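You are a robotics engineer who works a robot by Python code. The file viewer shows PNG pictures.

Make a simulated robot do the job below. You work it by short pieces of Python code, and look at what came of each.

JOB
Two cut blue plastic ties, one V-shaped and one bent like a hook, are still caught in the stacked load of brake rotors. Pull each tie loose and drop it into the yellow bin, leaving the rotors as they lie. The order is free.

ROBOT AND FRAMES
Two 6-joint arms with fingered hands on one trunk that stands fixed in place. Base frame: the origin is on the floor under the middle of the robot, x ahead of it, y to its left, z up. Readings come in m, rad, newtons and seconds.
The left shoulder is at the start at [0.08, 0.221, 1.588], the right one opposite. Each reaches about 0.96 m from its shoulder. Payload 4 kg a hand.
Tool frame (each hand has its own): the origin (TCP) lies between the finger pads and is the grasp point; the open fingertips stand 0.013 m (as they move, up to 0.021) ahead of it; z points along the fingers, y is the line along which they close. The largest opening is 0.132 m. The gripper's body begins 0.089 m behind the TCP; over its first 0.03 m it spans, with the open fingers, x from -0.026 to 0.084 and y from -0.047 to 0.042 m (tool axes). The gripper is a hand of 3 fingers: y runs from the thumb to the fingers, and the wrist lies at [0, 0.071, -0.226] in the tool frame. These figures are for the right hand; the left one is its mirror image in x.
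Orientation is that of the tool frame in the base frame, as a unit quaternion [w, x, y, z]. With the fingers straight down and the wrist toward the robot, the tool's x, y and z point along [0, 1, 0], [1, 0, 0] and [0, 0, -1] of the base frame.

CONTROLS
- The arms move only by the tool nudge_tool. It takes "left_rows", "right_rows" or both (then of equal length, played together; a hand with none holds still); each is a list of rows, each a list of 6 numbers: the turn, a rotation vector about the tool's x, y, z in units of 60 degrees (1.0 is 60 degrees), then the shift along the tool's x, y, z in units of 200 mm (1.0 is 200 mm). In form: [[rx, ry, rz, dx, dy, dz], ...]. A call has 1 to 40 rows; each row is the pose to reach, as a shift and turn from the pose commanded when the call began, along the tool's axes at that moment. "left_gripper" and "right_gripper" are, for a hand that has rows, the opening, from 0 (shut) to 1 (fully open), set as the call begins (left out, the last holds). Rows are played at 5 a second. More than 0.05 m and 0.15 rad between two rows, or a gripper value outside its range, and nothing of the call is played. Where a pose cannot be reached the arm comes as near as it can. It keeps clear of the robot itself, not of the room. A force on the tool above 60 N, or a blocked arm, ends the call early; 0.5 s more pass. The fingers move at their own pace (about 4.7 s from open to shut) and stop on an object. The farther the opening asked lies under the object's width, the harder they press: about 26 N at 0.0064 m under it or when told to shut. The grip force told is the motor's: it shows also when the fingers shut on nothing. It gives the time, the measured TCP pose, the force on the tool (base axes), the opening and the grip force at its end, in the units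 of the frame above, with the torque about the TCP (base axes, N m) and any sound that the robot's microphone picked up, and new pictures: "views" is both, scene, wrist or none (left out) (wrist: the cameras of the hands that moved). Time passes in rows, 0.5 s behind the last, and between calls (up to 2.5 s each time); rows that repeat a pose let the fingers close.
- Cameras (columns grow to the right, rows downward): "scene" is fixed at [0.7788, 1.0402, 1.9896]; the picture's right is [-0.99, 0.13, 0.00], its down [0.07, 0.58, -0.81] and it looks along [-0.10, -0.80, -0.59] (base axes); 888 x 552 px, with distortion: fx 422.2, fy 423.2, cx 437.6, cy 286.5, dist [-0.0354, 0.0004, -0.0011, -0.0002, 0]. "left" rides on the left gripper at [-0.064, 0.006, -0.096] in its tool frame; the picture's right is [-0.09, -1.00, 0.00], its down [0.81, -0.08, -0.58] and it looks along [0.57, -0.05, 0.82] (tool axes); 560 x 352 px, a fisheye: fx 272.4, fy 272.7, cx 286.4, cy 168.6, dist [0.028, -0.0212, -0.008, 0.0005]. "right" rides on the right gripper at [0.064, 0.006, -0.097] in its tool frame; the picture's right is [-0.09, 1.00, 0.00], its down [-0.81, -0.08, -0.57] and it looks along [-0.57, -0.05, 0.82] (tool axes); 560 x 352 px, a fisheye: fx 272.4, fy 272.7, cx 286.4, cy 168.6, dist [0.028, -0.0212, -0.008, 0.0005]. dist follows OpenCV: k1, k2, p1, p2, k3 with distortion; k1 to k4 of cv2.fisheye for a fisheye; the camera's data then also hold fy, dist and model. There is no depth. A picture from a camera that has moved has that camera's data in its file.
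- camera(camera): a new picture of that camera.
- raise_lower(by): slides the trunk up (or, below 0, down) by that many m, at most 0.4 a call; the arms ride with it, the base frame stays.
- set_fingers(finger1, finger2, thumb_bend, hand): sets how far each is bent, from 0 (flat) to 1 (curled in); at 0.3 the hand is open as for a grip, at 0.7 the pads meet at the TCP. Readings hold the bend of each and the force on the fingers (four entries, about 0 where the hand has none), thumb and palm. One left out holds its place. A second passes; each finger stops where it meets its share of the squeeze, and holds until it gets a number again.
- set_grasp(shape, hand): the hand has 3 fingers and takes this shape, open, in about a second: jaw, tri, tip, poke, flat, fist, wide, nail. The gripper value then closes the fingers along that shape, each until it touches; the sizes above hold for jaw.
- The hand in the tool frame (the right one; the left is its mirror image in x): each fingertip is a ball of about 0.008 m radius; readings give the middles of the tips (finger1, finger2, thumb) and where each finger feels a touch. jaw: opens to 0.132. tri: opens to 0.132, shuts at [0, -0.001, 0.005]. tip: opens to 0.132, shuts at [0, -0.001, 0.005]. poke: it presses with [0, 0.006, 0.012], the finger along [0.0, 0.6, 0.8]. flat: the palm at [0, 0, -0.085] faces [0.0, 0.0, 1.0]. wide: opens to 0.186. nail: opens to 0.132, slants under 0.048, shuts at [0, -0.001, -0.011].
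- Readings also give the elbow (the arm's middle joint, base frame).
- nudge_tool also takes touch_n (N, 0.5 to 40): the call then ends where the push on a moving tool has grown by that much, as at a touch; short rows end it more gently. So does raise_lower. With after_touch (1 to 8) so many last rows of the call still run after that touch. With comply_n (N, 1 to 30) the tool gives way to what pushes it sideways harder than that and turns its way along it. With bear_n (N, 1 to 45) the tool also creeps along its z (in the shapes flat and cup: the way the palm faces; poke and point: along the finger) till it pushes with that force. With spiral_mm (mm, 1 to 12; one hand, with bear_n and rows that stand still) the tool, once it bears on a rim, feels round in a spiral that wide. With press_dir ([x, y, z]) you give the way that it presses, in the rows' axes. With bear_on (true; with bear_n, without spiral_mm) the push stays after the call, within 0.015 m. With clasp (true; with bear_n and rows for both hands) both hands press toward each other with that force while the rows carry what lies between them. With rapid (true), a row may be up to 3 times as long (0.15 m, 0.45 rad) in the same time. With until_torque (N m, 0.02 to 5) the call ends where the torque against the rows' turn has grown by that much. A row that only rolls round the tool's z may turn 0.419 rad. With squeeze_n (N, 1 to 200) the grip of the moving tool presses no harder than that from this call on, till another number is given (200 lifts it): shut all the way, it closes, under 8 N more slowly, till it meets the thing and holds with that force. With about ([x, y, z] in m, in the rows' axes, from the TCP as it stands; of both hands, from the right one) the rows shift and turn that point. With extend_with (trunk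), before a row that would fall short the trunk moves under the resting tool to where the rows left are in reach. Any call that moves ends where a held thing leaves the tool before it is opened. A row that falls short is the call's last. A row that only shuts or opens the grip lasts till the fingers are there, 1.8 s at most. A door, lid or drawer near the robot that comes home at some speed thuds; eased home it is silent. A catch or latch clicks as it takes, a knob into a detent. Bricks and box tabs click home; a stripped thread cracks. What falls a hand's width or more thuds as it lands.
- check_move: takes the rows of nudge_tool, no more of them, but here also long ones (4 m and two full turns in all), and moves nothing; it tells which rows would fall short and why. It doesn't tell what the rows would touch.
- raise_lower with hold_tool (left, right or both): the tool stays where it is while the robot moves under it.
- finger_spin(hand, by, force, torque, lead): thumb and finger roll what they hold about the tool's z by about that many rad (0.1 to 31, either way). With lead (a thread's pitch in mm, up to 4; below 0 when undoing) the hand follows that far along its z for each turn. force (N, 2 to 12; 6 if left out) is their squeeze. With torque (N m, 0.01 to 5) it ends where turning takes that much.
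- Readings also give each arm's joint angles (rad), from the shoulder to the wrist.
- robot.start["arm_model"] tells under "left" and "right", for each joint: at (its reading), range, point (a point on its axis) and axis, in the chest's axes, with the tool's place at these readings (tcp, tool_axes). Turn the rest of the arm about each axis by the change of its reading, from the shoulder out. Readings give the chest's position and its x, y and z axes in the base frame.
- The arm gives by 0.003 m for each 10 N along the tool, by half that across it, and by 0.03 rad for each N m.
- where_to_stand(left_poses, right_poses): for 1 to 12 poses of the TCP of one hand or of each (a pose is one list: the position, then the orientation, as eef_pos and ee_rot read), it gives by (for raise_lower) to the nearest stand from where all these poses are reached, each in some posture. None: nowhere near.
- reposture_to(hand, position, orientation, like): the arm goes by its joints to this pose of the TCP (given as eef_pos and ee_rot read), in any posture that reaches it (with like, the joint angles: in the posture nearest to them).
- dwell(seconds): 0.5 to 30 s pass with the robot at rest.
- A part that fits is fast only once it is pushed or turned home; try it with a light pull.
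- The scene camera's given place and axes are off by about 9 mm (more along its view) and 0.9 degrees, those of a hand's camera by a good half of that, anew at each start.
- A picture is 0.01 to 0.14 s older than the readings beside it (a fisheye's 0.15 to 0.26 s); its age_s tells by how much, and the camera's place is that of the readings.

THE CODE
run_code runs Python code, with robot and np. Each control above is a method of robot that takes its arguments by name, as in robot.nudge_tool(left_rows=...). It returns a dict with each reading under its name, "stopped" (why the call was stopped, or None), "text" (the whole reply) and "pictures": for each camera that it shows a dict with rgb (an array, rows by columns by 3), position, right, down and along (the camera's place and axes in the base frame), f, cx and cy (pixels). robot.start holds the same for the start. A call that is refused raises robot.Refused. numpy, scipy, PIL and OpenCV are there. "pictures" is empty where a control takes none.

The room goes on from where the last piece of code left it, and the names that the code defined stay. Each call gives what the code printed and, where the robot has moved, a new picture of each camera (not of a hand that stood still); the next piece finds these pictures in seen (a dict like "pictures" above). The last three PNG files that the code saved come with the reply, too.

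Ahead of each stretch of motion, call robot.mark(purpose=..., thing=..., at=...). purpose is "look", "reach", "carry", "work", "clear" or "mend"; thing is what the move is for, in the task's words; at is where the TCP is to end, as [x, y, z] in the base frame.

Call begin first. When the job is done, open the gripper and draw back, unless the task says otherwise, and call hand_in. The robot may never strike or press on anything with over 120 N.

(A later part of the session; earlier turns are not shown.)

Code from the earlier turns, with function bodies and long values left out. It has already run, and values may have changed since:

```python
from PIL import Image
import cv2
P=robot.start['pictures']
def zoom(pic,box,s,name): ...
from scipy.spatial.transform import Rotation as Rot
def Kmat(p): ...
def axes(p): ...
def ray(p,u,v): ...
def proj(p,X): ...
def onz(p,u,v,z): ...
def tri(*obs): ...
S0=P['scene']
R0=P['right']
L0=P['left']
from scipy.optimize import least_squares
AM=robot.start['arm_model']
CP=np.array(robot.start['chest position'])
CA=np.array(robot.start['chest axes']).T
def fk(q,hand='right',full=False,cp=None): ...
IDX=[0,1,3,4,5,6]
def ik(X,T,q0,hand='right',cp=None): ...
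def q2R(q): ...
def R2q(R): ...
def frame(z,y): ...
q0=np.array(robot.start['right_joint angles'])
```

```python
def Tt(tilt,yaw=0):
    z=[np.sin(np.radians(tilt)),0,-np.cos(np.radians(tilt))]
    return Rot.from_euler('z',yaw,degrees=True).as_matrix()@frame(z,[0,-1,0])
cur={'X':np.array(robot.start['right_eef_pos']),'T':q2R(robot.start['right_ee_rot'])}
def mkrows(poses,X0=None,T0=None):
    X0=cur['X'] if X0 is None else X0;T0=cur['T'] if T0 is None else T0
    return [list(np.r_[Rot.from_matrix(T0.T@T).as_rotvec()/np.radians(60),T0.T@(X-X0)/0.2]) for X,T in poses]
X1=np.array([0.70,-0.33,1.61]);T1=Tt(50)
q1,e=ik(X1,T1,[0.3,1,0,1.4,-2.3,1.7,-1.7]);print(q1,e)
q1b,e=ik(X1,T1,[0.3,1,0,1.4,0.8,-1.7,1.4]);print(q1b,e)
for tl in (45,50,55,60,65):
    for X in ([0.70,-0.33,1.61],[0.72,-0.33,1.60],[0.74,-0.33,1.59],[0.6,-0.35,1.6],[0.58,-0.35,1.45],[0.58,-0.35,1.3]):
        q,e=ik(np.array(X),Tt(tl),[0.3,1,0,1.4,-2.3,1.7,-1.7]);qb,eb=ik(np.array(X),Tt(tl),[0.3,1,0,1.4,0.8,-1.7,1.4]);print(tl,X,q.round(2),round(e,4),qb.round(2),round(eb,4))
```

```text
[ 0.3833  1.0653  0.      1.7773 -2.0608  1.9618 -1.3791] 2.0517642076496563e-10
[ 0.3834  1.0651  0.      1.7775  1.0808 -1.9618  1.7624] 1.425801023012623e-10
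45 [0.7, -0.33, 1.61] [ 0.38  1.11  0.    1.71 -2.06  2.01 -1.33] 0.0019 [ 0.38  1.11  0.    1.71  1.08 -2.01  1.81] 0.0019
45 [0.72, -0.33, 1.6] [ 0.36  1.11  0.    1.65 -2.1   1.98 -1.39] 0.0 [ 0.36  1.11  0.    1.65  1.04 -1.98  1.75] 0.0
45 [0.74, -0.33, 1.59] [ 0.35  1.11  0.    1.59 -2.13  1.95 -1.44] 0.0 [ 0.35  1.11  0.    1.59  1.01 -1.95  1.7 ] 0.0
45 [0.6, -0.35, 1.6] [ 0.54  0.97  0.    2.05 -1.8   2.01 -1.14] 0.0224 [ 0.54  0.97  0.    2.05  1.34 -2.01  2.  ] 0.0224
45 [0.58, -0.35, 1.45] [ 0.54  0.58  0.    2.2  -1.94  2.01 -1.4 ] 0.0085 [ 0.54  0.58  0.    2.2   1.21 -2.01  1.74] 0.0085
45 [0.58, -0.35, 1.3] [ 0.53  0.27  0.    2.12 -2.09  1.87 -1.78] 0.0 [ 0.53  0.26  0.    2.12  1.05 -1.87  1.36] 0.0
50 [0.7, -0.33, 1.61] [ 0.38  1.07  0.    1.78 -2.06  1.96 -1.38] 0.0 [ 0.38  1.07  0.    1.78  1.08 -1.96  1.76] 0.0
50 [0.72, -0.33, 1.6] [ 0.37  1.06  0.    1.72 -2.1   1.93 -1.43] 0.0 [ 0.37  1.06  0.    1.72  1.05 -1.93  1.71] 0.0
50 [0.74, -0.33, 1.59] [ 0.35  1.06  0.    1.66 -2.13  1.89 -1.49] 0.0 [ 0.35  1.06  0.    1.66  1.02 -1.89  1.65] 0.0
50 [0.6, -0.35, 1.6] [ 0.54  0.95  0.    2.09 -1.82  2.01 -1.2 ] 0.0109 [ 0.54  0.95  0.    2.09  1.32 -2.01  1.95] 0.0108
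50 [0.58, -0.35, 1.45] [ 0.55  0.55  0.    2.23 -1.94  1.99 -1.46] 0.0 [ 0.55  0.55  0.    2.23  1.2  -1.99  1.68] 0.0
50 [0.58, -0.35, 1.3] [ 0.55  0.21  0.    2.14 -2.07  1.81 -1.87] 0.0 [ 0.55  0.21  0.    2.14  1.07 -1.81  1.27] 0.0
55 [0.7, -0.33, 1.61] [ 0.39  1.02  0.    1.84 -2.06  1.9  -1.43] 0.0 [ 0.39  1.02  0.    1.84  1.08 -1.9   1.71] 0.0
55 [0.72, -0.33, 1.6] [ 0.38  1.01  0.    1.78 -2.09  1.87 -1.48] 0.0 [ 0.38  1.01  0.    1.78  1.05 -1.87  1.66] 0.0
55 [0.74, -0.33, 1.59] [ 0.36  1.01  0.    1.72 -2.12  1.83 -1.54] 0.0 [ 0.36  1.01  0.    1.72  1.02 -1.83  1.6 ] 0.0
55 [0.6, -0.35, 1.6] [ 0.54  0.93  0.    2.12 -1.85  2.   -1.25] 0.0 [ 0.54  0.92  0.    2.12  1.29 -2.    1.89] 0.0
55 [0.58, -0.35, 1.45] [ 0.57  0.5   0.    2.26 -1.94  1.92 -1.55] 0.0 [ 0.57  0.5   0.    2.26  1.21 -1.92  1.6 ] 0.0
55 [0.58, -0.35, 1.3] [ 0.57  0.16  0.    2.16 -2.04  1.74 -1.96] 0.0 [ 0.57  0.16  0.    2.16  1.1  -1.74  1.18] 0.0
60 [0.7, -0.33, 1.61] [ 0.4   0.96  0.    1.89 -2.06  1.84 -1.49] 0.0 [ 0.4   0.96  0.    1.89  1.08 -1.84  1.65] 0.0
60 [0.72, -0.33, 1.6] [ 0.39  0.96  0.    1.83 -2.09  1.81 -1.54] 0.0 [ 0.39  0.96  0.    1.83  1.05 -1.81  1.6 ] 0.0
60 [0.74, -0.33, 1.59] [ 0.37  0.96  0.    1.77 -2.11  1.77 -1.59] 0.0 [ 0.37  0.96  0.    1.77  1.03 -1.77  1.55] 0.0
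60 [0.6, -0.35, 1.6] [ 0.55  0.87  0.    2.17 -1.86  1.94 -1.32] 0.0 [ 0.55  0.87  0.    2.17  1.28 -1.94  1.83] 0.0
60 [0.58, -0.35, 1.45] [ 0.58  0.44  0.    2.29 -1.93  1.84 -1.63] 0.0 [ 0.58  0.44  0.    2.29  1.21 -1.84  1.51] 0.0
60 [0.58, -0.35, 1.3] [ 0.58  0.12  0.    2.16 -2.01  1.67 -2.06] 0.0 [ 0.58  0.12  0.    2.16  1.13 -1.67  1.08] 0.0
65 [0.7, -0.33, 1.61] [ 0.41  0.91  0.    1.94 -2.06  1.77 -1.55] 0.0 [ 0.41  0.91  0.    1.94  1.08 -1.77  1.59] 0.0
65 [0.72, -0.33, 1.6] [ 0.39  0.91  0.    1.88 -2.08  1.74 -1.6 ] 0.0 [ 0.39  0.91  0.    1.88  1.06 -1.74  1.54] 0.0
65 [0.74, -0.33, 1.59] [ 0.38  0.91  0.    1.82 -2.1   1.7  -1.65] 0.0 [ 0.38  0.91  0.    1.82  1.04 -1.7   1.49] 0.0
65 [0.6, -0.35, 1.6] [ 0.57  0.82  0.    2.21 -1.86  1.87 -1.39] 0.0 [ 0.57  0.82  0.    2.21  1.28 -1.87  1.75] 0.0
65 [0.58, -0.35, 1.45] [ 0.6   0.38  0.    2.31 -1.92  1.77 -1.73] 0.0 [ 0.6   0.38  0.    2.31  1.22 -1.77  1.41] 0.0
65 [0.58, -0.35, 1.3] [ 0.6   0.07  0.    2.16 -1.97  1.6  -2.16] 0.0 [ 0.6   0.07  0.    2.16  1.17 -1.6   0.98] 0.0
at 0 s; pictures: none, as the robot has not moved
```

```python
X1=np.array([0.70,-0.31,1.61]);T1=Tt(55)
q1,e=ik(X1,T1,[0.3,1,0,1.4,-2.3,1.7,-1.7]);print(q1,e)
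poses=[]
N=22
prev=(cur['X'],cur['T'])
off=cur['X']-fk(q0)[0]
for i in range(1,N+1):
    s=i/N
    q=q0+(q1-q0)*s; q[5]-=0.08*np.sin(np.pi*s)
    X,T,pts=fk(q,full=True);X=X+off*(1-s)
    print(i,X.round(3),'z',T[:,2].round(2),'wrist',pts[5].round(2),round(np.linalg.norm(X-prev[0]),3),round(Rot.from_matrix(T@prev[1].T).magnitude(),3));prev=(X,T)
    poses.append((X,T))
r=robot.check_move(right_rows=mkrows(poses));print(r['text'])
```

```text
[ 0.3531  1.0083  0.      1.8638 -2.0911  1.9029 -1.4077] 2.642933056641806e-09
1 [ 0.276 -0.182  1.688] z [-0.04  0.08 -1.  ] wrist [ 0.35 -0.2   1.91] 0.018 0.107
2 [ 0.28  -0.164  1.689] z [-0.08  0.17 -0.98] wrist [ 0.36 -0.21  1.91] 0.018 0.107
3 [ 0.287 -0.147  1.692] z [-0.09  0.25 -0.96] wrist [ 0.37 -0.22  1.9 ] 0.019 0.107
4 [ 0.297 -0.13   1.695] z [-0.1   0.33 -0.94] wrist [ 0.38 -0.22  1.9 ] 0.02 0.106
5 [ 0.311 -0.115  1.699] z [-0.09  0.41 -0.91] wrist [ 0.39 -0.23  1.89] 0.021 0.105
6 [ 0.328 -0.102  1.702] z [-0.06  0.49 -0.87] wrist [ 0.4  -0.23  1.88] 0.022 0.105
7 [ 0.348 -0.091  1.706] z [-0.02  0.55 -0.83] wrist [ 0.41 -0.24  1.88] 0.023 0.104
8 [ 0.371 -0.082  1.709] z [ 0.03  0.6  -0.8 ] wrist [ 0.42 -0.25  1.87] 0.025 0.103
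9 [ 0.396 -0.077  1.711] z [ 0.09  0.64 -0.76] wrist [ 0.43 -0.26  1.86] 0.026 0.102
10 [ 0.423 -0.075  1.712] z [ 0.16  0.67 -0.72] wrist [ 0.44 -0.26  1.85] 0.027 0.101
11 [ 0.452 -0.077  1.712] z [ 0.24  0.68 -0.69] wrist [ 0.45 -0.27  1.85] 0.029 0.101
12 [ 0.481 -0.082  1.711] z [ 0.32  0.68 -0.66] wrist [ 0.46 -0.28  1.84] 0.03 0.1
13 [ 0.51  -0.091  1.707] z [ 0.4   0.66 -0.64] wrist [ 0.46 -0.29  1.83] 0.031 0.099
14 [ 0.539 -0.104  1.703] z [ 0.48  0.63 -0.61] wrist [ 0.47 -0.3   1.82] 0.032 0.099
15 [ 0.568 -0.121  1.696] z [ 0.55  0.58 -0.6 ] wrist [ 0.48 -0.31  1.81] 0.033 0.098
16 [ 0.594 -0.14   1.688] z [ 0.62  0.52 -0.58] wrist [ 0.49 -0.32  1.8 ] 0.034 0.098
17 [ 0.619 -0.163  1.678] z [ 0.68  0.45 -0.58] wrist [ 0.49 -0.33  1.79] 0.035 0.097
18 [ 0.641 -0.189  1.667] z [ 0.73  0.37 -0.57] wrist [ 0.5  -0.34  1.78] 0.036 0.097
19 [ 0.66  -0.217  1.654] z [ 0.77  0.28 -0.57] wrist [ 0.5  -0.35  1.77] 0.036 0.097
20 [ 0.677 -0.246  1.64 ] z [ 0.8   0.19 -0.57] wrist [ 0.51 -0.36  1.76] 0.037 0.097
21 [ 0.69  -0.278  1.626] z [ 0.81  0.1  -0.57] wrist [ 0.51 -0.37  1.75] 0.037 0.097
22 [ 0.7  -0.31  1.61] z [ 0.82  0.   -0.57] wrist [ 0.52 -0.38  1.74] 0.037 0.097
every row is in reach
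right fingertips at the last pose, as now bent (base frame): [[0.709, -0.385, 1.618], [0.696, -0.385, 1.598], [0.702, -0.236, 1.609]]
at 0 s; pictures: scene
```

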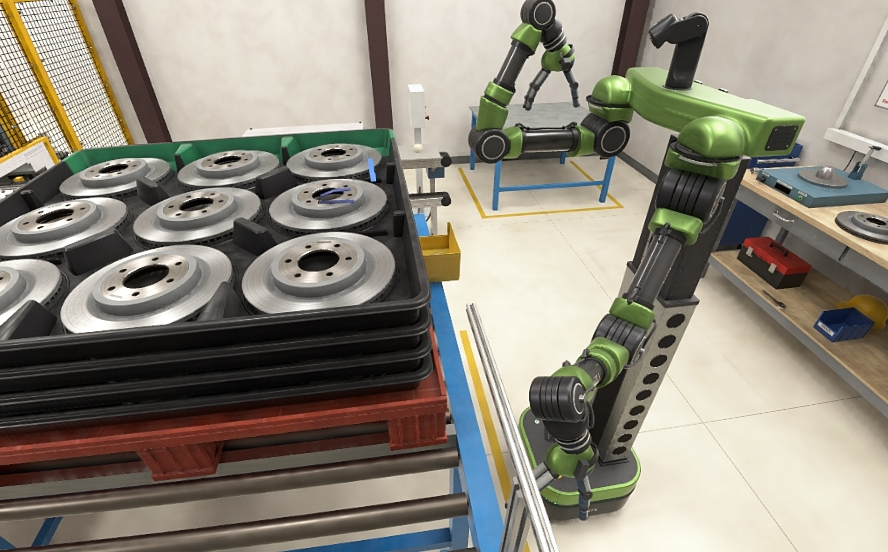

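```python
def brief(r):
    for k in ('t','stopped','right_eef_pos','right_ee_rot','right_ft_force','right_wrist_torque','right_finger_gap','right_grip_force','right_shape','right_bend','right_finger forces','right_fingertips','right_joint angles','right_elbow','chest position'):
        print(k,r.get(k))
def play(poses,**kw):
    r=robot.nudge_tool(right_rows=mkrows(poses),**kw)
    if r['stopped'] is None: cur['X'],cur['T']=np.array(poses[-1][0]),poses[-1][1]
    else: cur['X'],cur['T']=np.array(r['right_eef_pos']),q2R(r['right_ee_rot'])
    cur['r']=r
    return r
robot.mark(purpose='reach',thing='upright blue tie between the rotors',at=list(X1))
r=play(poses,right_gripper=0.7);print(r['text'])
```

```text
t: 5.7
left_eef_pos: [0.5332, 0.6869, 1.1966]
left_ee_rot: [-0.003, 0.686, 0.685, 0.247]
left_ft_force: [1.0, 0.0, 0.0]
left_wrist_torque: [-0.05, -0.03, 0.01]
left_finger_gap: 0.1321
left_grip_force: 0.1
left_shape: jaw
left_bend: [0.3, 0.3, 0.3]
left_finger forces: [0.1, 0.2, 0.1, 0.0, 0.0, 0.1]
left_fingertips: [[-0.0118, 0.0745, 0.0048], [0.0122, 0.0743, 0.0054], [-0.0003, -0.0751, 0.004]]
left_joint angles: [0.717, 0.649, 0.0, 1.356, -0.531, -2.014, -0.824]
left_elbow: [0.2749, 0.3895, 1.3119]
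right_eef_pos: [0.6984, -0.3115, 1.6112]
right_ee_rot: [0.001, 0.887, -0.001, 0.462]
right_ft_force: [-0.3, -0.2, 0.4]
right_wrist_torque: [0.0, 0.01, 0.03]
right_finger_gap: 0.0934
right_grip_force: 0.0
right_shape: jaw
right_bend: [0.42, 0.42, 0.42]
right_finger forces: [0.0, 0.0, 0.0, 0.0, 0.1, 0.0]
right_fingertips: [[0.0123, 0.054, 0.0059], [-0.0113, 0.0544, 0.0056], [-0.0004, -0.0564, 0.0039]]
right_joint angles: [0.363, 1.009, 0.0, 1.887, -2.077, 1.915, -1.391]
right_elbow: [0.3932, -0.3409, 1.4202]
right joints allow a turn about the tool's z of: [1.396, -0.175]
trunk travel left (down, up): [-0.84, 0.0]
chest position: [0.0045, 0.0005, 1.5881]
chest axes: [[1.0, 0.0, -0.0032], [0.0, 1.0, -0.0004], [0.0032, 0.0004, 1.0]]
at 6 s; pictures: scene, right
```

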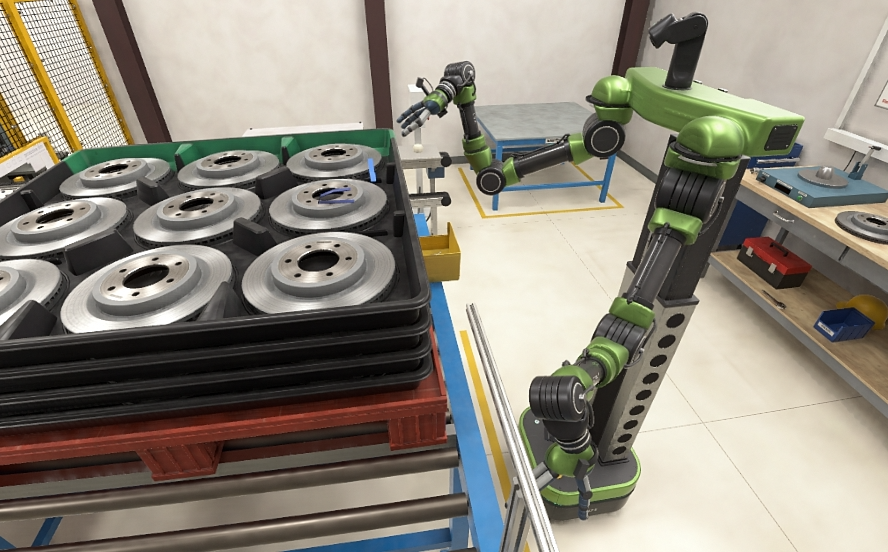

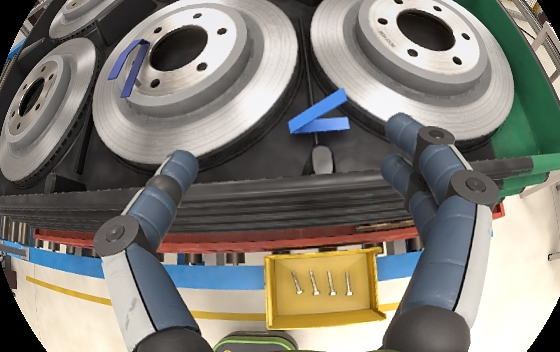

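```python
R1=robot.camera(camera='right')['pictures']['right'];S1=seen['scene']
print({a:b for a,b in R1.items() if a!='rgb'})
zoom(R1,(270,70,370,150),12,'a.png')
zoom(R1,(90,10,230,120),9,'b.png')
zoom(S1,(350,70,450,190),10,'c.png')
```

```text
{'position': array([ 0.657 , -0.3186,  1.7182]), 'right': array([-0.055 , -0.9957, -0.074 ]), 'down': array([-0.9377,  0.077 , -0.3388]), 'along': array([ 0.343 ,  0.0507, -0.9379]), 'f': 272.4, 'cx': 286.4, 'cy': 168.6, 'fy': 272.7, 'dist': array([ 0.028 , -0.0212, -0.008 ,  0.0005]), 'model': 'fisheye', 'age_s': 0.224}
at 6 s; pictures: a.png, b.png, c.png
```

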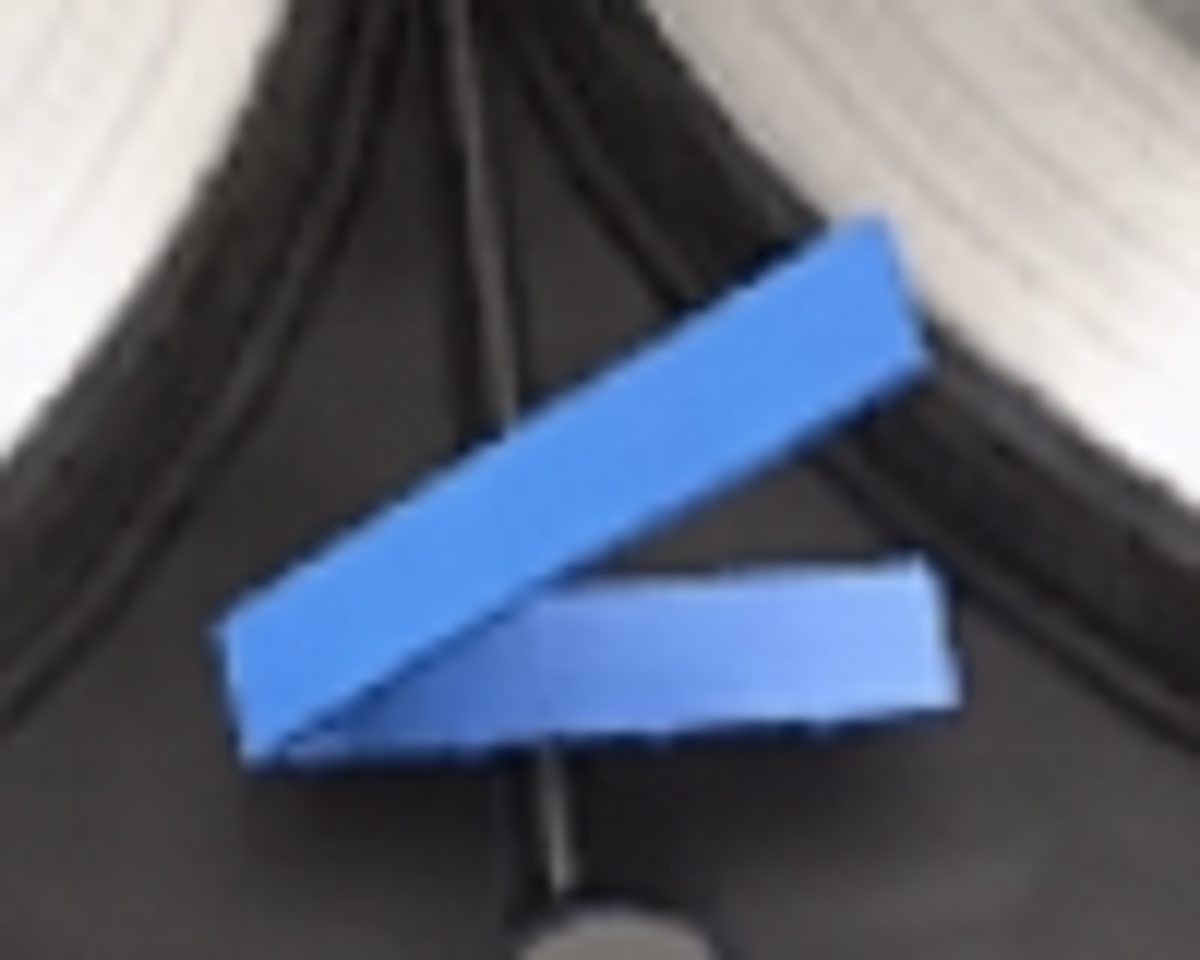

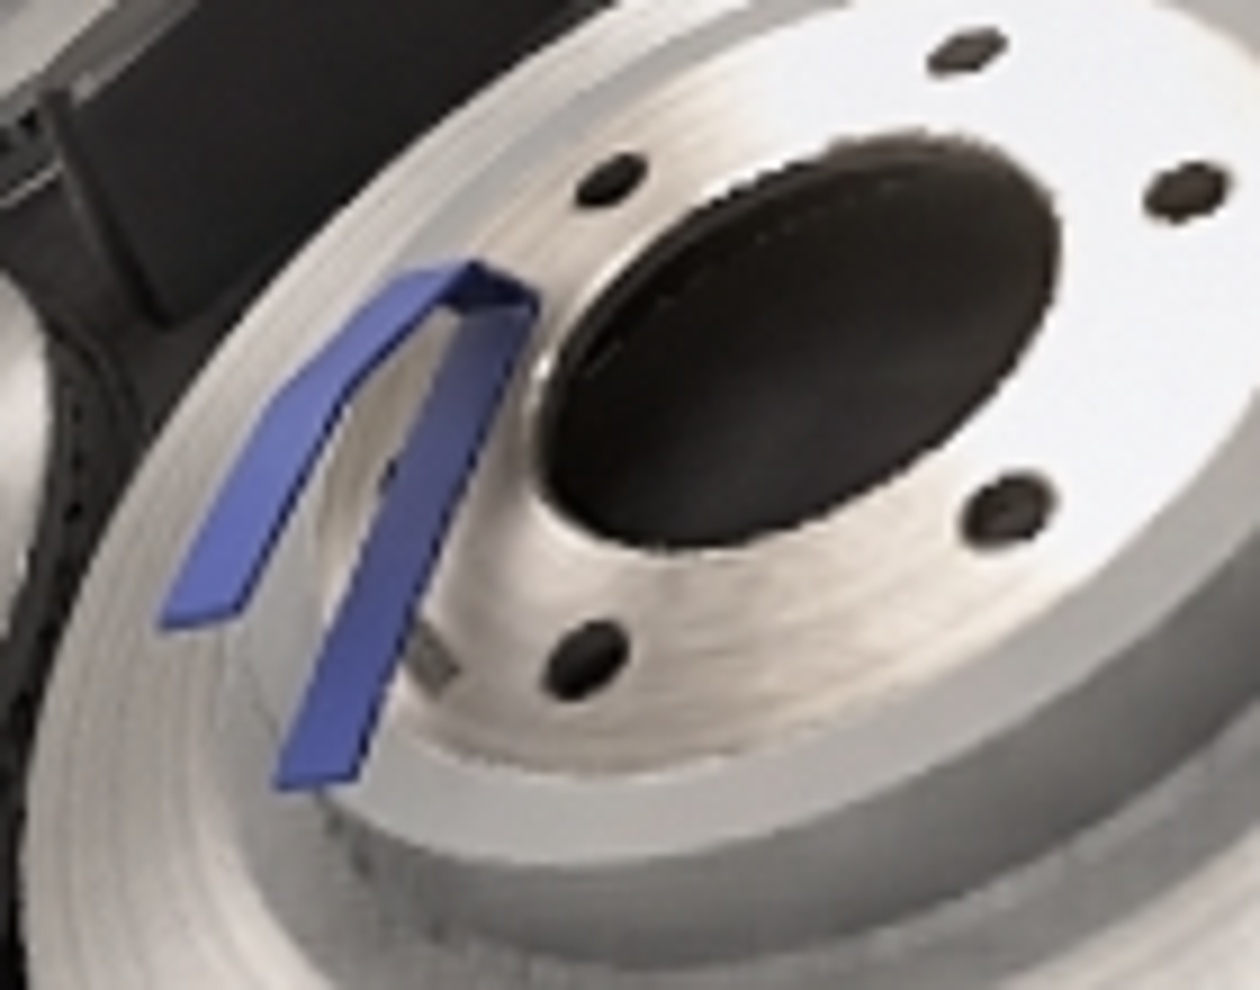

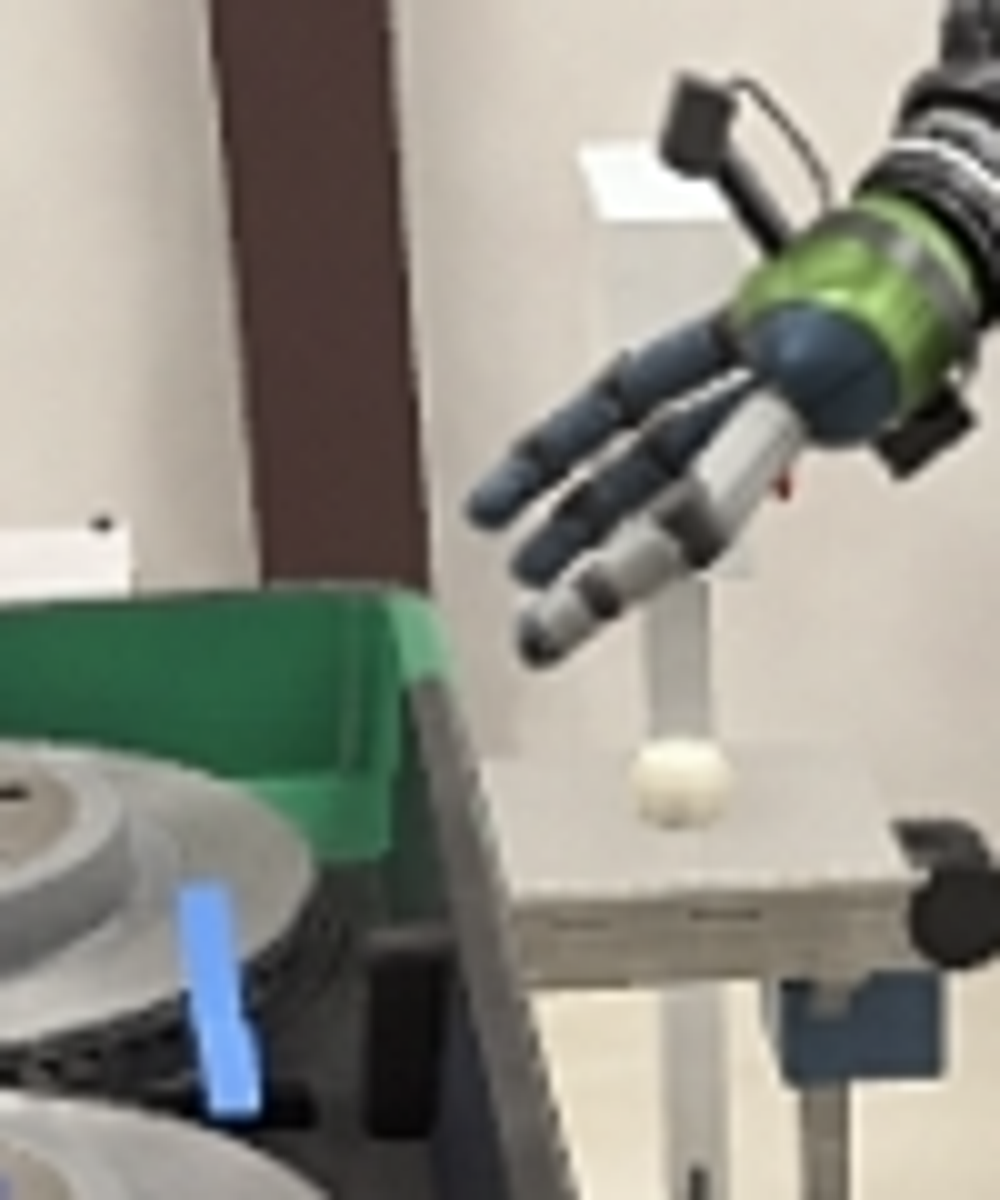

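```python
zoom(R1,(360,0,520,200),6,'a.png')
zoom(R1,(250,230,400,340),8,'b.png')
zoom(R1,(130,130,350,230),6,'c.png')
r1=cur['r']
def tips(r):
    return np.array(r['right_eef_pos'])+np.array(r['right_fingertips'])@q2R(r['right_ee_rot']).T
print(proj(R1,tips(r1)),proj(S1,tips(r1)))
```

```text
[[404.7728 123.5434]
 [399.0393 168.4022]
 [165.1579 169.1903]] [[403.0099 123.9327]
 [407.5117 129.8133]
 [408.2352 136.888 ]]
at 6 s; pictures: a.png, b.png, c.png
```

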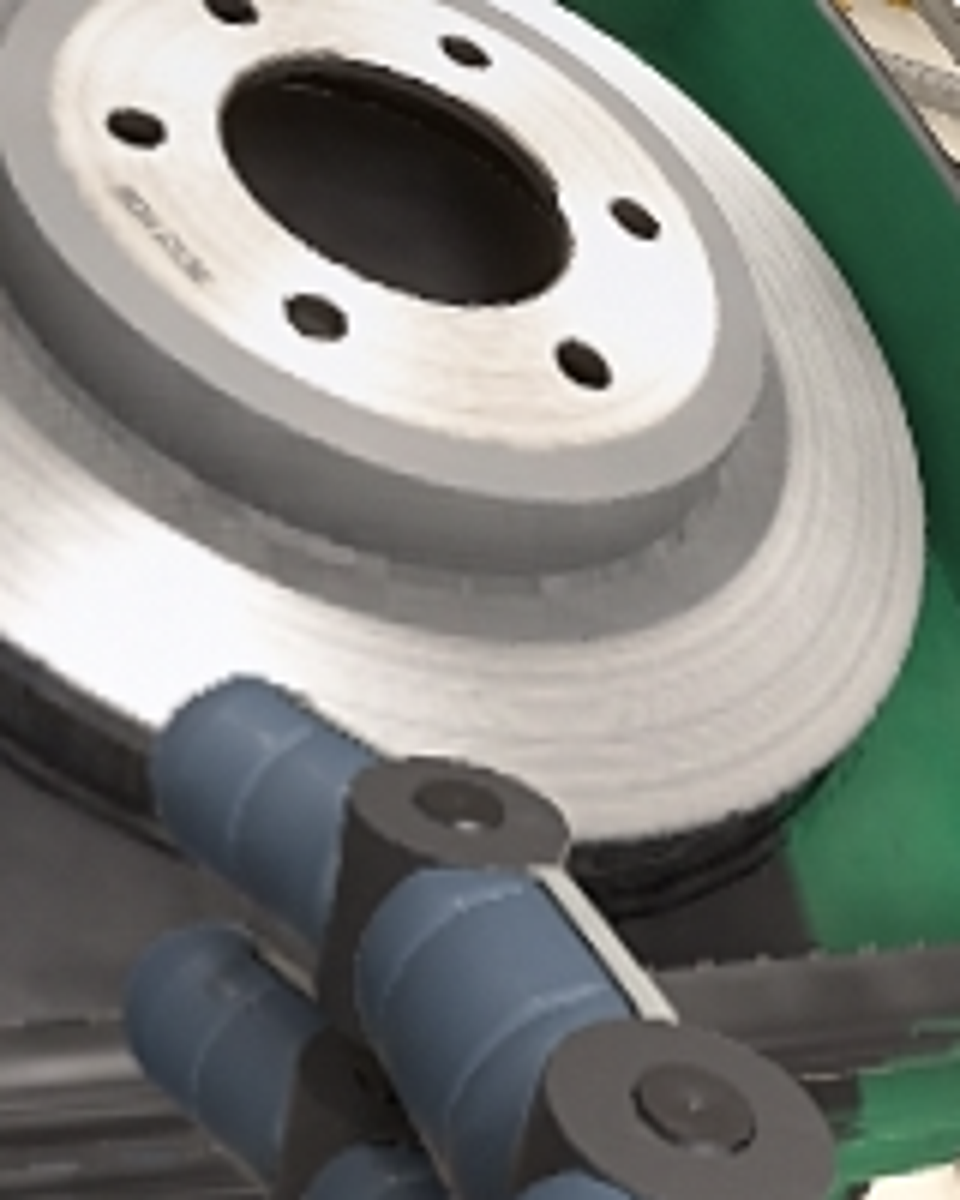

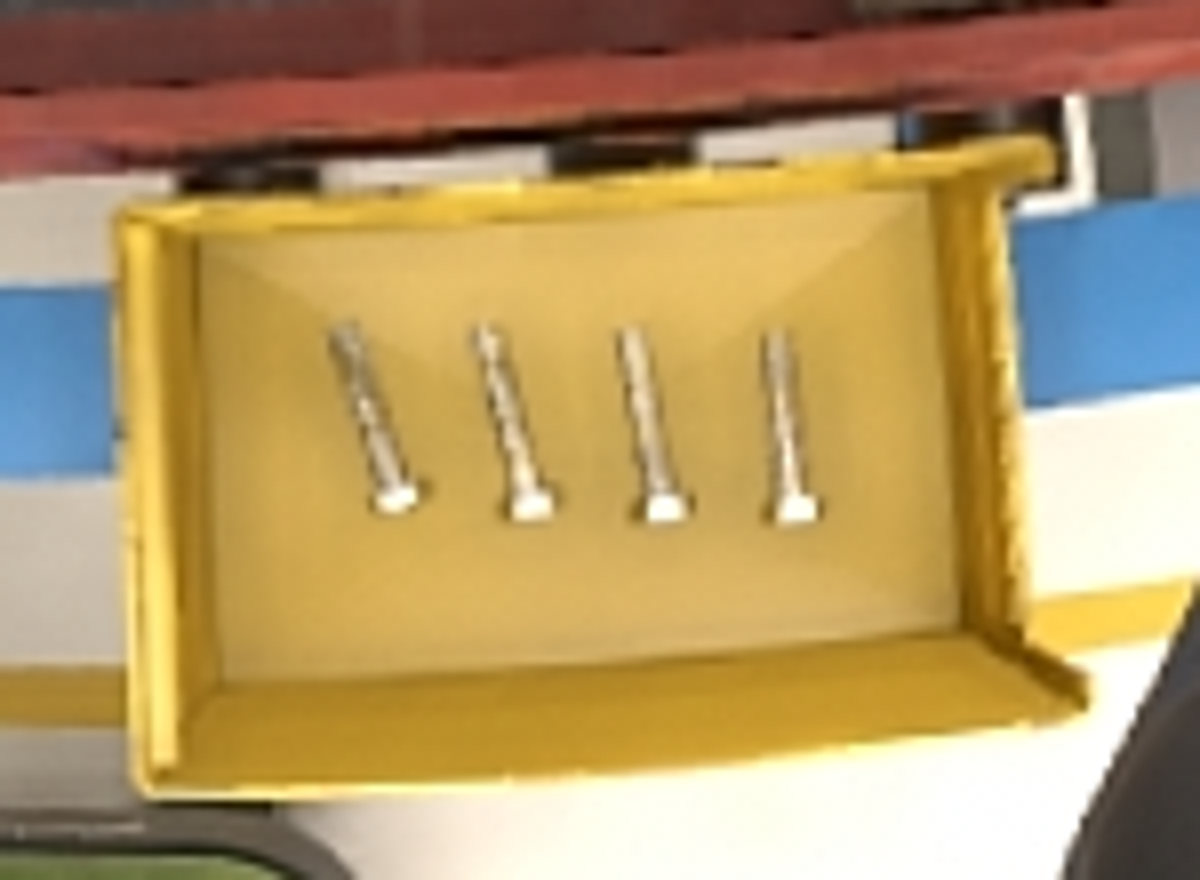

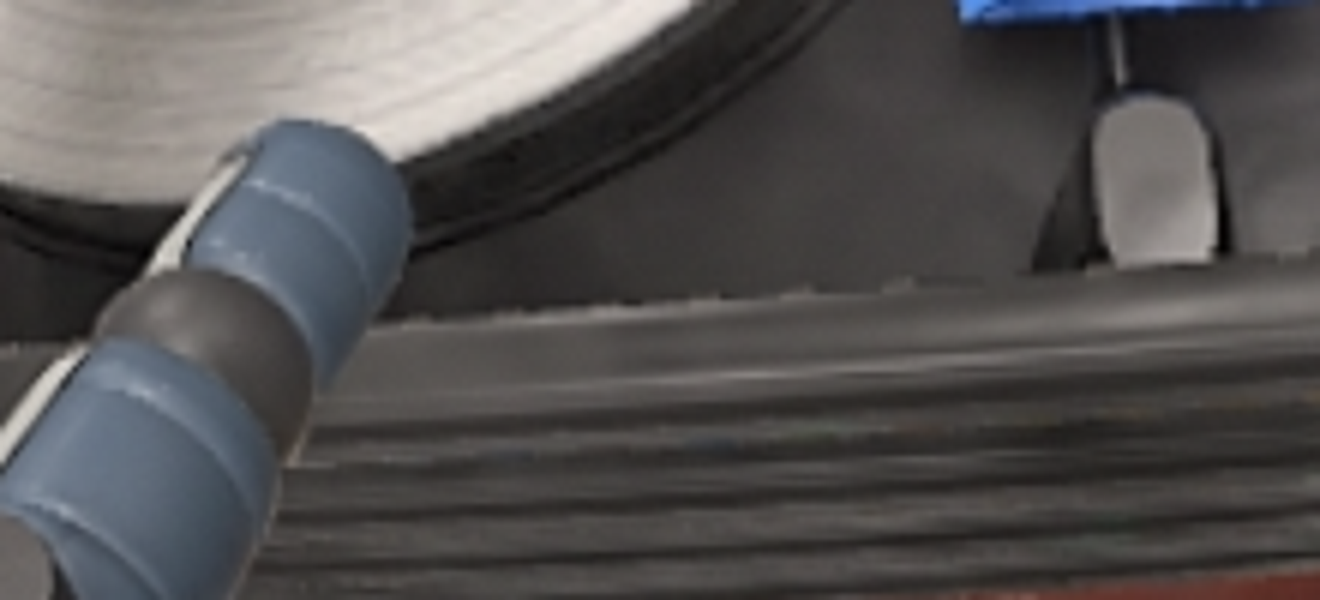

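```python
from PIL import ImageDraw
def px(x0,y0,s): return lambda X,Y:(x0+X/s-.5,y0+Y/s-.5)
def tipsh(r,h): return np.array(r[h+'_eef_pos'])+np.array(r[h+'_fingertips'])@q2R(r[h+'_ee_rot']).T
def ov(pic,pts,box,s,name,rad=None,lines=None):
    im=Image.fromarray(pic['rgb']).crop(box);im=im.resize((im.width*s,im.height*s),Image.BICUBIC);d=ImageDraw.Draw(im)
    f=lambda X:[(float((u+.5-box[0])*s),float((v+.5-box[1])*s)) for u,v in proj(pic,X)]
    for X in pts:
        (u,v),=f(X);d.ellipse((u-3,v-3,u+3,v+3),outline='red')
        if rad:
            n=X-pic['position'];n/=np.linalg.norm(n);a=np.cross(n,[0.3,0.5,0.1]);a/=np.linalg.norm(a);b=np.cross(n,a)
            d.line(f([X+rad*(a*np.cos(t)+b*np.sin(t)) for t in np.linspace(0,6.29,30)]),fill='red')
    for L in lines or []: d.line(f(L),fill='lime')
    im.save(name)
ov(R0,tipsh(robot.start,'right'),(80,80,500,260),3,'a.png',0.008)
ov(L0,tipsh(robot.start,'left'),(80,80,500,260),3,'b.png',0.008)
ov(R1,tipsh(r1,'right'),(80,80,500,260),3,'c.png',0.008)
print((R1['position']-r1['right_eef_pos'])@q2R(r1['right_ee_rot']))
```

```text
[ 0.064   0.0073 -0.0952]
at 6 s; pictures: a.png, b.png, c.png
```

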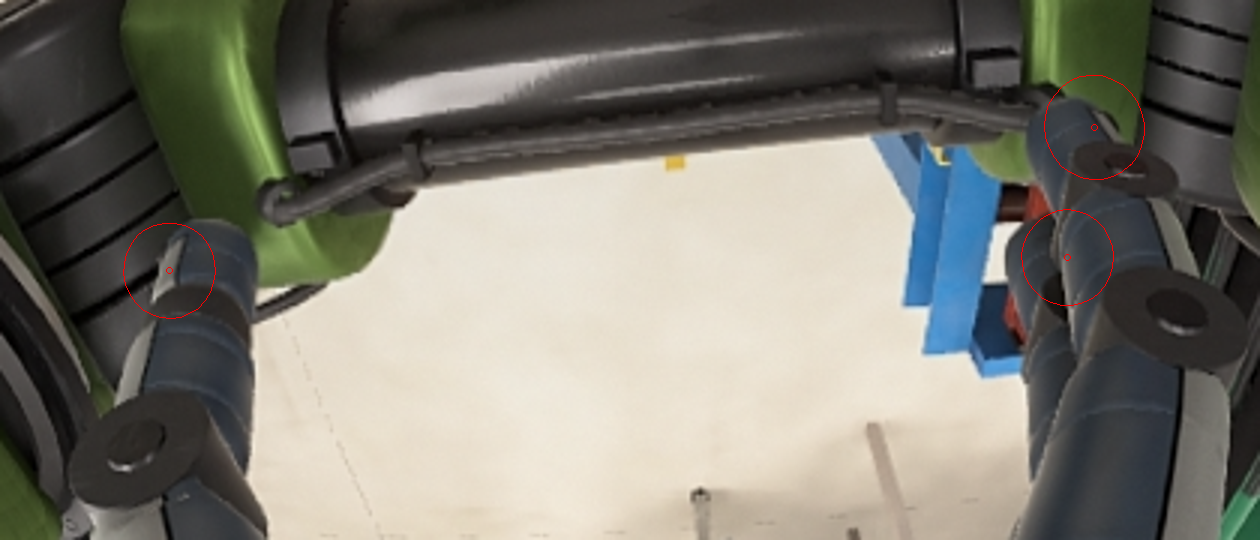

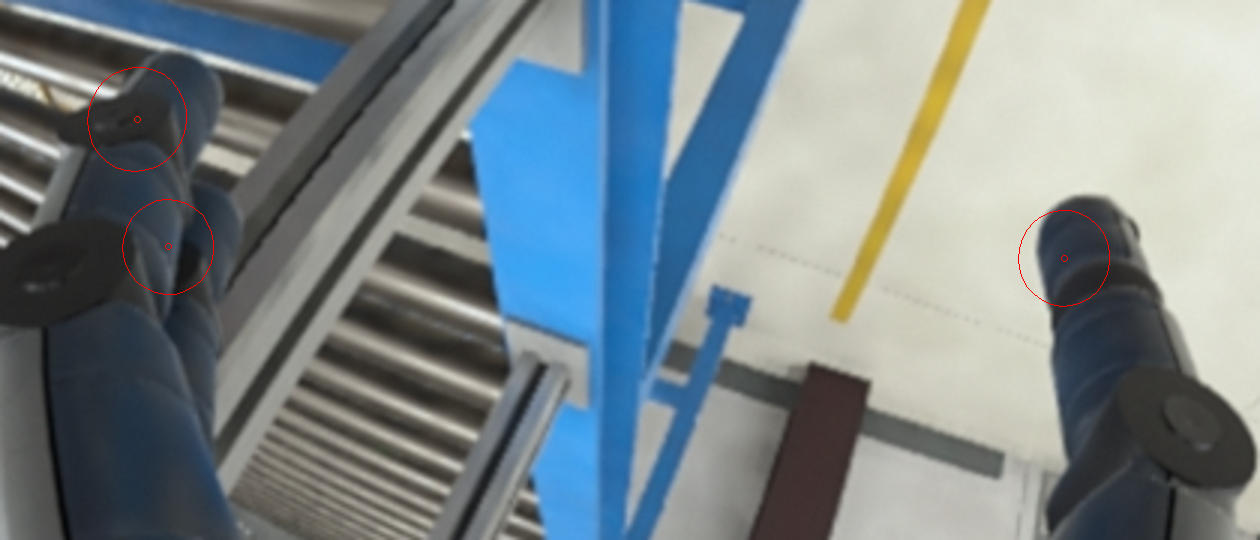

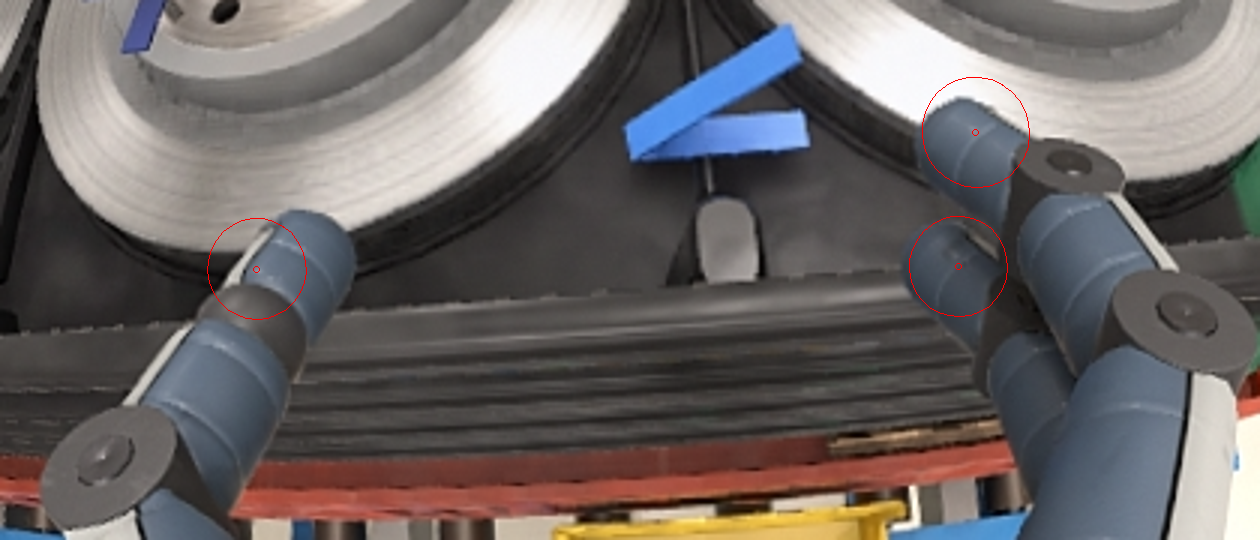

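```python
sb=px(300,145,12);sa=px(270,130,6);sc=px(350,70,10);sd=px(370,70,6)
wa=px(270,70,12);wb=px(90,10,9);wc=px(360,0,6);wd=px(250,230,8);we=px(130,130,6);w0=px(280,0,4);wt=px(80,80,3)
VIEWS={'S':S0,'R0':R0,'R1':R1}
OBS={
'mA':[('S',sb(295,478)),('R1',wb(1187,192))],'mB':[('S',sb(548,493)),('R1',wb(1008,510))],'mC':[('S',sb(597,598)),('R1',wb(587,660))],
'mE':[('S',sb(103,678)),('R1',wb(611,181))],'mF':[('S',sb(72,565)),('R1',wb(965,52))],
'fA':[('S',sb(443,15)),('R1',wc(635,217))],'fB':[('S',sb(613,52)),('R1',wc(583,363))],'fC':[('S',sb(576,125)),('R1',wc(316,316))],
'fD':[('S',sb(353,171)),('R1',wc(136,127))],'fE':[('S',sb(182,131)),('R1',wc(231,8))],'fF':[('S',sb(233,54)),('R1',wc(463,50))],
'Vtop_far':[('S',sb(813,160)),('R1',wa(878,207))],'Vtop_near':[('S',sb(876,156)),('R1',wa(930,352))],
'Vap_far':[('S',sb(853,440)),('R1',wa(220,628))],'Vap_near':[('S',sb(912,437)),('R1',wa(247,765))],
'Hup_py':[('S',sb(607,543)),('R1',wb(160,626))],'Hup_my':[('S',sb(603,510)),('R1',wb(242,616))],
'Hlo_py':[('S',sb(650,690)),('R1',wb(274,787))],'Hlo_my':[('S',sb(646,655)),('R1',wb(358,779))],
'Hknee_my':[('S',sb(395,537)),('R1',wb(345,388))],'Hknee_py':[('S',sb(395,567)),('R1',wb(275,398))],
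'Hc1_my':[('S',sb(243,595)),('R1',wb(472,260))],'Hc2_my':[('S',sb(222,672)),('R1',wb(540,297))],
'bin1':[('S',sd(545,1095)),('R1',wd(138,797))],'bin2':[('S',sd(476,912)),('R1',wd(1090,710))],
'rail':[('S',sd(322,862)),('R0',w0(432,790))],'ball':[('S',sd(289,470)),('R0',w0(211,1285))],'knob':[('S',sd(456,787)),('R0',w0(100,1110))],
}
KNOWN=[('S',tips(r1)[0],sc(490,508),1.0),('S',tips(r1)[1],sc(535,565),1.0),('S',tips(r1)[2],sc(540,640),1.0),
('R1',tips(r1)[0],wt(962,143),5),('R1',tips(r1)[1],wt(945,265),5),('R1',tips(r1)[2],wt(305,258),5)]
def corr(p,c):
    A=axes(p);U,_,Vt=np.linalg.svd(A);A=U@Vt;A2=A@Rot.from_rotvec(c[3:6]).as_matrix();q=dict(p);q['position']=np.array(p['position'])+A@c[:3]
    q['right'],q['down'],q['along']=A2.T;return q
def BA(verbose=True):
    names=list(OBS);X0=[tri(*[(VIEWS[v],*uv) for v,uv in OBS[n]])[0] for n in names]
    wv=[v for v in VIEWS if v!='S'];nc=12+6*len(wv)
    def cams(x):
        C={'S':corr(S0,x[:6])}
        for i,v in enumerate(wv): C[v]=corr(VIEWS[v],x[6:12]+x[12+6*i:18+6*i])
        return C
    def f(x):
        C=cams(x);Xs=x[nc:].reshape(-1,3)
        res=[x[:6]/np.array([.005,.005,.009,.009,.009,.009]),x[6:12]/np.array([.003,.003,.005,.005,.005,.005]),x[12:nc]/np.tile([.0006]*3+[.002]*3,len(wv))]
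        for v in VIEWS:
            ii=[(i,uv) for i,n in enumerate(names) for vv,uv in OBS[n] if vv==v]
            if ii: res.append(((proj(C[v],Xs[[i for i,_ in ii]])-np.array([uv for _,uv in ii]))/(0.4 if v=='S' else 0.6)).ravel())
        for v,X,uv,s in KNOWN: res.append((proj(C[v],X)[0]-uv)/s)
        hz=np.array([Xs[i,2] for i,n in enumerate(names) if n[0] in 'mf' and len(n)==2]);res.append((hz-hz.mean())/0.0007)
        return np.concatenate(res)
    s=least_squares(f,np.r_[np.zeros(nc),np.ravel(X0)],loss='soft_l1',x_scale=0.01)
    C=cams(s.x);PT=dict(zip(names,s.x[nc:].reshape(-1,3)))
    if verbose:
        print(s.x[:6],s.x[6:12],s.cost)
        for n in names: print(n,PT[n],[round(float(np.linalg.norm(proj(C[v],PT[n])[0]-uv)),1) for v,uv in OBS[n]])
        for v,X,uv,sg in KNOWN: print(v,proj(C[v],X)[0]-uv)
    return C,PT,s.x
C,PT,xs=BA()
```

```text
[ 0.0003 -0.0009  0.0002 -0.0092  0.0055  0.0119] [-0.0022  0.0009 -0.0119 -0.0009 -0.001  -0.0052] 12.197842360109723
mA [ 0.9567 -0.2214  1.477 ] [0.1, 0.2]
mB [ 0.892  -0.2005  1.4771] [0.2, 0.2]
mC [ 0.8778 -0.1341  1.4771] [0.2, 0.2]
mE [ 0.9933 -0.1094  1.4768] [0.3, 0.3]
mF [ 1.0075 -0.1758  1.4769] [0.1, 0.1]
fA [ 0.9381 -0.5854  1.477 ] [0.1, 0.1]
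fB [ 0.8841 -0.543   1.4769] [0.1, 0.1]
fC [ 0.8934 -0.4755  1.4771] [0.1, 0.0]
fD [ 0.9568 -0.4497  1.4768] [0.1, 0.1]
fE [ 1.01   -0.4916  1.477 ] [0.0, 0.1]
fF [ 1.001  -0.559   1.4771] [0.1, 0.0]
Vtop_far [ 0.8212 -0.3668  1.5004] [0.1, 0.1]
Vtop_near [ 0.8051 -0.3688  1.5007] [0.4, 0.2]
Vap_far [ 0.8164 -0.3057  1.443 ] [0.1, 0.1]
Vap_near [ 0.8008 -0.3075  1.4424] [0.1, 0.1]
Hup_py [ 0.8696 -0.0805  1.5143] [0.4, 0.4]
Hup_my [ 0.8687 -0.0965  1.5143] [0.6, 0.5]
Hlo_py [ 0.8648 -0.0792  1.4779] [0.6, 0.6]
Hlo_my [ 0.864  -0.0961  1.478 ] [0.2, 0.3]
Hknee_my [ 0.917  -0.0971  1.5104] [0.7, 0.9]
Hknee_py [ 0.9178 -0.0829  1.5103] [0.0, 0.0]
Hc1_my [ 0.9557 -0.1021  1.4972] [0.2, 0.2]
Hc2_my [ 0.9643 -0.1035  1.478 ] [0.0, 0.0]
bin1 [ 0.5224 -0.2326  1.1865] [0.1, 0.1]
bin2 [ 0.5258 -0.4656  1.1882] [0.1, 0.1]
rail [ 0.5954 -0.8058  1.0615] [0.1, 0.1]
ball [ 0.4653 -2.4186  0.8452] [0.2, 0.4]
knob [ 0.2383 -2.3852  0.3757] [0.2, 0.7]
S [-0.0208 -0.1718]
S [0.0743 0.0016]
S [ 0.3802 -0.365 ]
R1 [-0.8919 -0.9772]
R1 [-0.2525 -0.7596]
R1 [-1.9526  0.9321]
at 6 s; pictures: none, as the robot has not moved
```

```python
def intool(cam,r,uv,xp):
    T=q2R(r['right_ee_rot']);o,d=ray(cam,*uv);o=(o-r['right_eef_pos'])@T;d=d@T;return o+d*(xp-o[0])/d[0]
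print('0.7 f1 PIP,DIP',intool(C['R1'],r1,wc(692,1105),.022),intool(C['R1'],r1,wc(458,803),.021))
print('0.7 th',intool(C['R1'],r1,(116,233),.011),intool(C['R1'],r1,we(205,375),0))
print('1.0 f1',intool(C['R0'],robot.start,w0(768,735),.022),intool(C['R0'],robot.start,w0(700,540),.021))
print('1.0 th',intool(C['R0'],robot.start,wt(135,445),.011))
print('V lower end',onz(C['R1'],*wa(925,556),1.442),onz(C['R1'],*wa(960,707),1.442), proj(C['S'],onz(C['R1'],*wa(960,707),1.442)),sb(903,325))
print('post',tri((C['S'],*sb(1040,232)),(C['R1'],*we(1145,95))))
print('post foot',[onz(C['S'],*sb(1042,458),z) for z in (1.42,1.43,1.44)])
def circ(c,r,z): return np.array([[c[0]+r*np.cos(t),c[1]+r*np.sin(t),z] for t in np.linspace(0,2*np.pi,80)])
cm=(PT['mB']+PT['mE']+PT['mC']+PT['mF'])/4;cf=np.mean([PT['f'+k] for k in 'ABCDEF'],0);print(cm,cf)
for z in (1.44,1.445,1.45,1.455):
    print(z,[round(np.linalg.norm((onz(C['R1'],*wc(*p),z)-cf)[:2]),4) for p in [(925,500),(700,828),(100,700),(800,215)]],[round(np.linalg.norm((onz(C['S'],*sb(*p),z)-cf)[:2]),4) for p in [(975,140),(300,385),(700,335)]])
print('hub r',[round(np.linalg.norm((onz(C['R1'],*wc(*p),1.477)-cf)[:2]),4) for p in [(765,330),(560,500),(200,345)]])
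for z in (1.48,1.49,1.5,1.51):
    print(z,'wrist inner',onz(C['R1'],*we(450,320),z),onz(C['R1'],*we(1280,258),z),onz(C['R1'],*wc(900,950),z),'scene inner',onz(C['S'],*sa(727,50),z),onz(C['S'],*sa(812,520),z),'outer',onz(C['S'],*sa(750,45),z),onz(C['S'],*sa(862,520),z))
for p in [(115,205),(1050,138),(1090,710),(138,797)]: print('bin',onz(C['R1'],*wd(*p),1.187))
for p in [(200,240),(930,185),(962,630),(220,685)]: print('binfloor',onz(C['R1'],*wd(*p),1.07))
```

```text
0.7 f1 PIP,DIP [ 0.022   0.0581 -0.0513] [ 0.021   0.0603 -0.018 ]
0.7 th [ 0.011  -0.0591 -0.0526] [ 0.     -0.0571 -0.0171]
1.0 f1 [ 0.022   0.0557 -0.053 ] [ 0.021   0.0672 -0.0218]
1.0 th [ 0.011  -0.0574 -0.0516]
V lower end [ 0.8198 -0.3779  1.442 ] [ 0.8022 -0.3789  1.442 ] [[374.6227 173.0087]] (374.75, 171.58333333333334)
post (array([ 0.7612, -0.3376,  1.4874]), [0.0006619884867196781, 0.0006619884867198478])
post foot [array([ 0.7651, -0.341 ,  1.42  ]), array([ 0.7653, -0.3168,  1.43  ]), array([ 0.7655, -0.2926,  1.44  ])]
[ 0.9426 -0.1549  1.477 ] [ 0.9472 -0.5174  1.477 ]
1.44 [np.float64(0.183), np.float64(0.1691), np.float64(0.164), np.float64(0.1908)] [np.float64(0.1745), np.float64(0.1401), np.float64(0.1469)]
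1.445 [np.float64(0.1785), np.float64(0.1704), np.float64(0.1674), np.float64(0.1829)] [np.float64(0.1723), np.float64(0.1525), np.float64(0.1581)]
1.45 [np.float64(0.1743), np.float64(0.1718), np.float64(0.1707), np.float64(0.1752)] [np.float64(0.1712), np.float64(0.165), np.float64(0.1695)]
1.455 [np.float64(0.1703), np.float64(0.1734), np.float64(0.174), np.float64(0.1675)] [np.float64(0.1714), np.float64(0.1776), np.float64(0.1811)]
hub r [np.float64(0.1036), np.float64(0.1038), np.float64(0.0964)]
1.48 wrist inner [ 0.7341 -0.2197  1.48  ] [ 0.735  -0.3575  1.48  ] [ 0.7367 -0.5682  1.48  ] scene inner [ 0.7314 -0.6387  1.48  ] [0.7275 0.0352 1.48  ] outer [ 0.7159 -0.6468  1.48  ] [0.7059 0.0386 1.48  ]
1.49 wrist inner [ 0.7308 -0.2236  1.49  ] [ 0.7317 -0.3559  1.49  ] [ 0.7333 -0.5581  1.49  ] scene inner [ 0.7323 -0.6058  1.49  ] [0.7285 0.0549 1.49  ] outer [ 0.7171 -0.6138  1.49  ] [0.7073 0.0582 1.49  ]
1.5 wrist inner [ 0.7275 -0.2275  1.5   ] [ 0.7283 -0.3543  1.5   ] [ 0.7299 -0.548   1.5   ] scene inner [ 0.7332 -0.5729  1.5   ] [0.7295 0.0746 1.5   ] outer [ 0.7183 -0.5807  1.5   ] [0.7087 0.0778 1.5   ]
1.51 wrist inner [ 0.7242 -0.2314  1.51  ] [ 0.725  -0.3526  1.51  ] [ 0.7265 -0.5379  1.51  ] scene inner [ 0.7341 -0.54    1.51  ] [0.7305 0.0943 1.51  ] outer [ 0.7196 -0.5477  1.51  ] [0.7101 0.0974 1.51  ]
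bin [ 0.6722 -0.2336  1.187 ]
bin [ 0.671  -0.4665  1.187 ]
bin [ 0.5252 -0.4659  1.187 ]
bin [ 0.5227 -0.2326  1.187 ]
binfloor [ 0.6649 -0.2408  1.07  ]
binfloor [ 0.665 -0.46   1.07 ]
binfloor [ 0.5288 -0.4598  1.07  ]
binfloor [ 0.5296 -0.2405  1.07  ]
at 6 s; pictures: none, as the robot has not moved
```

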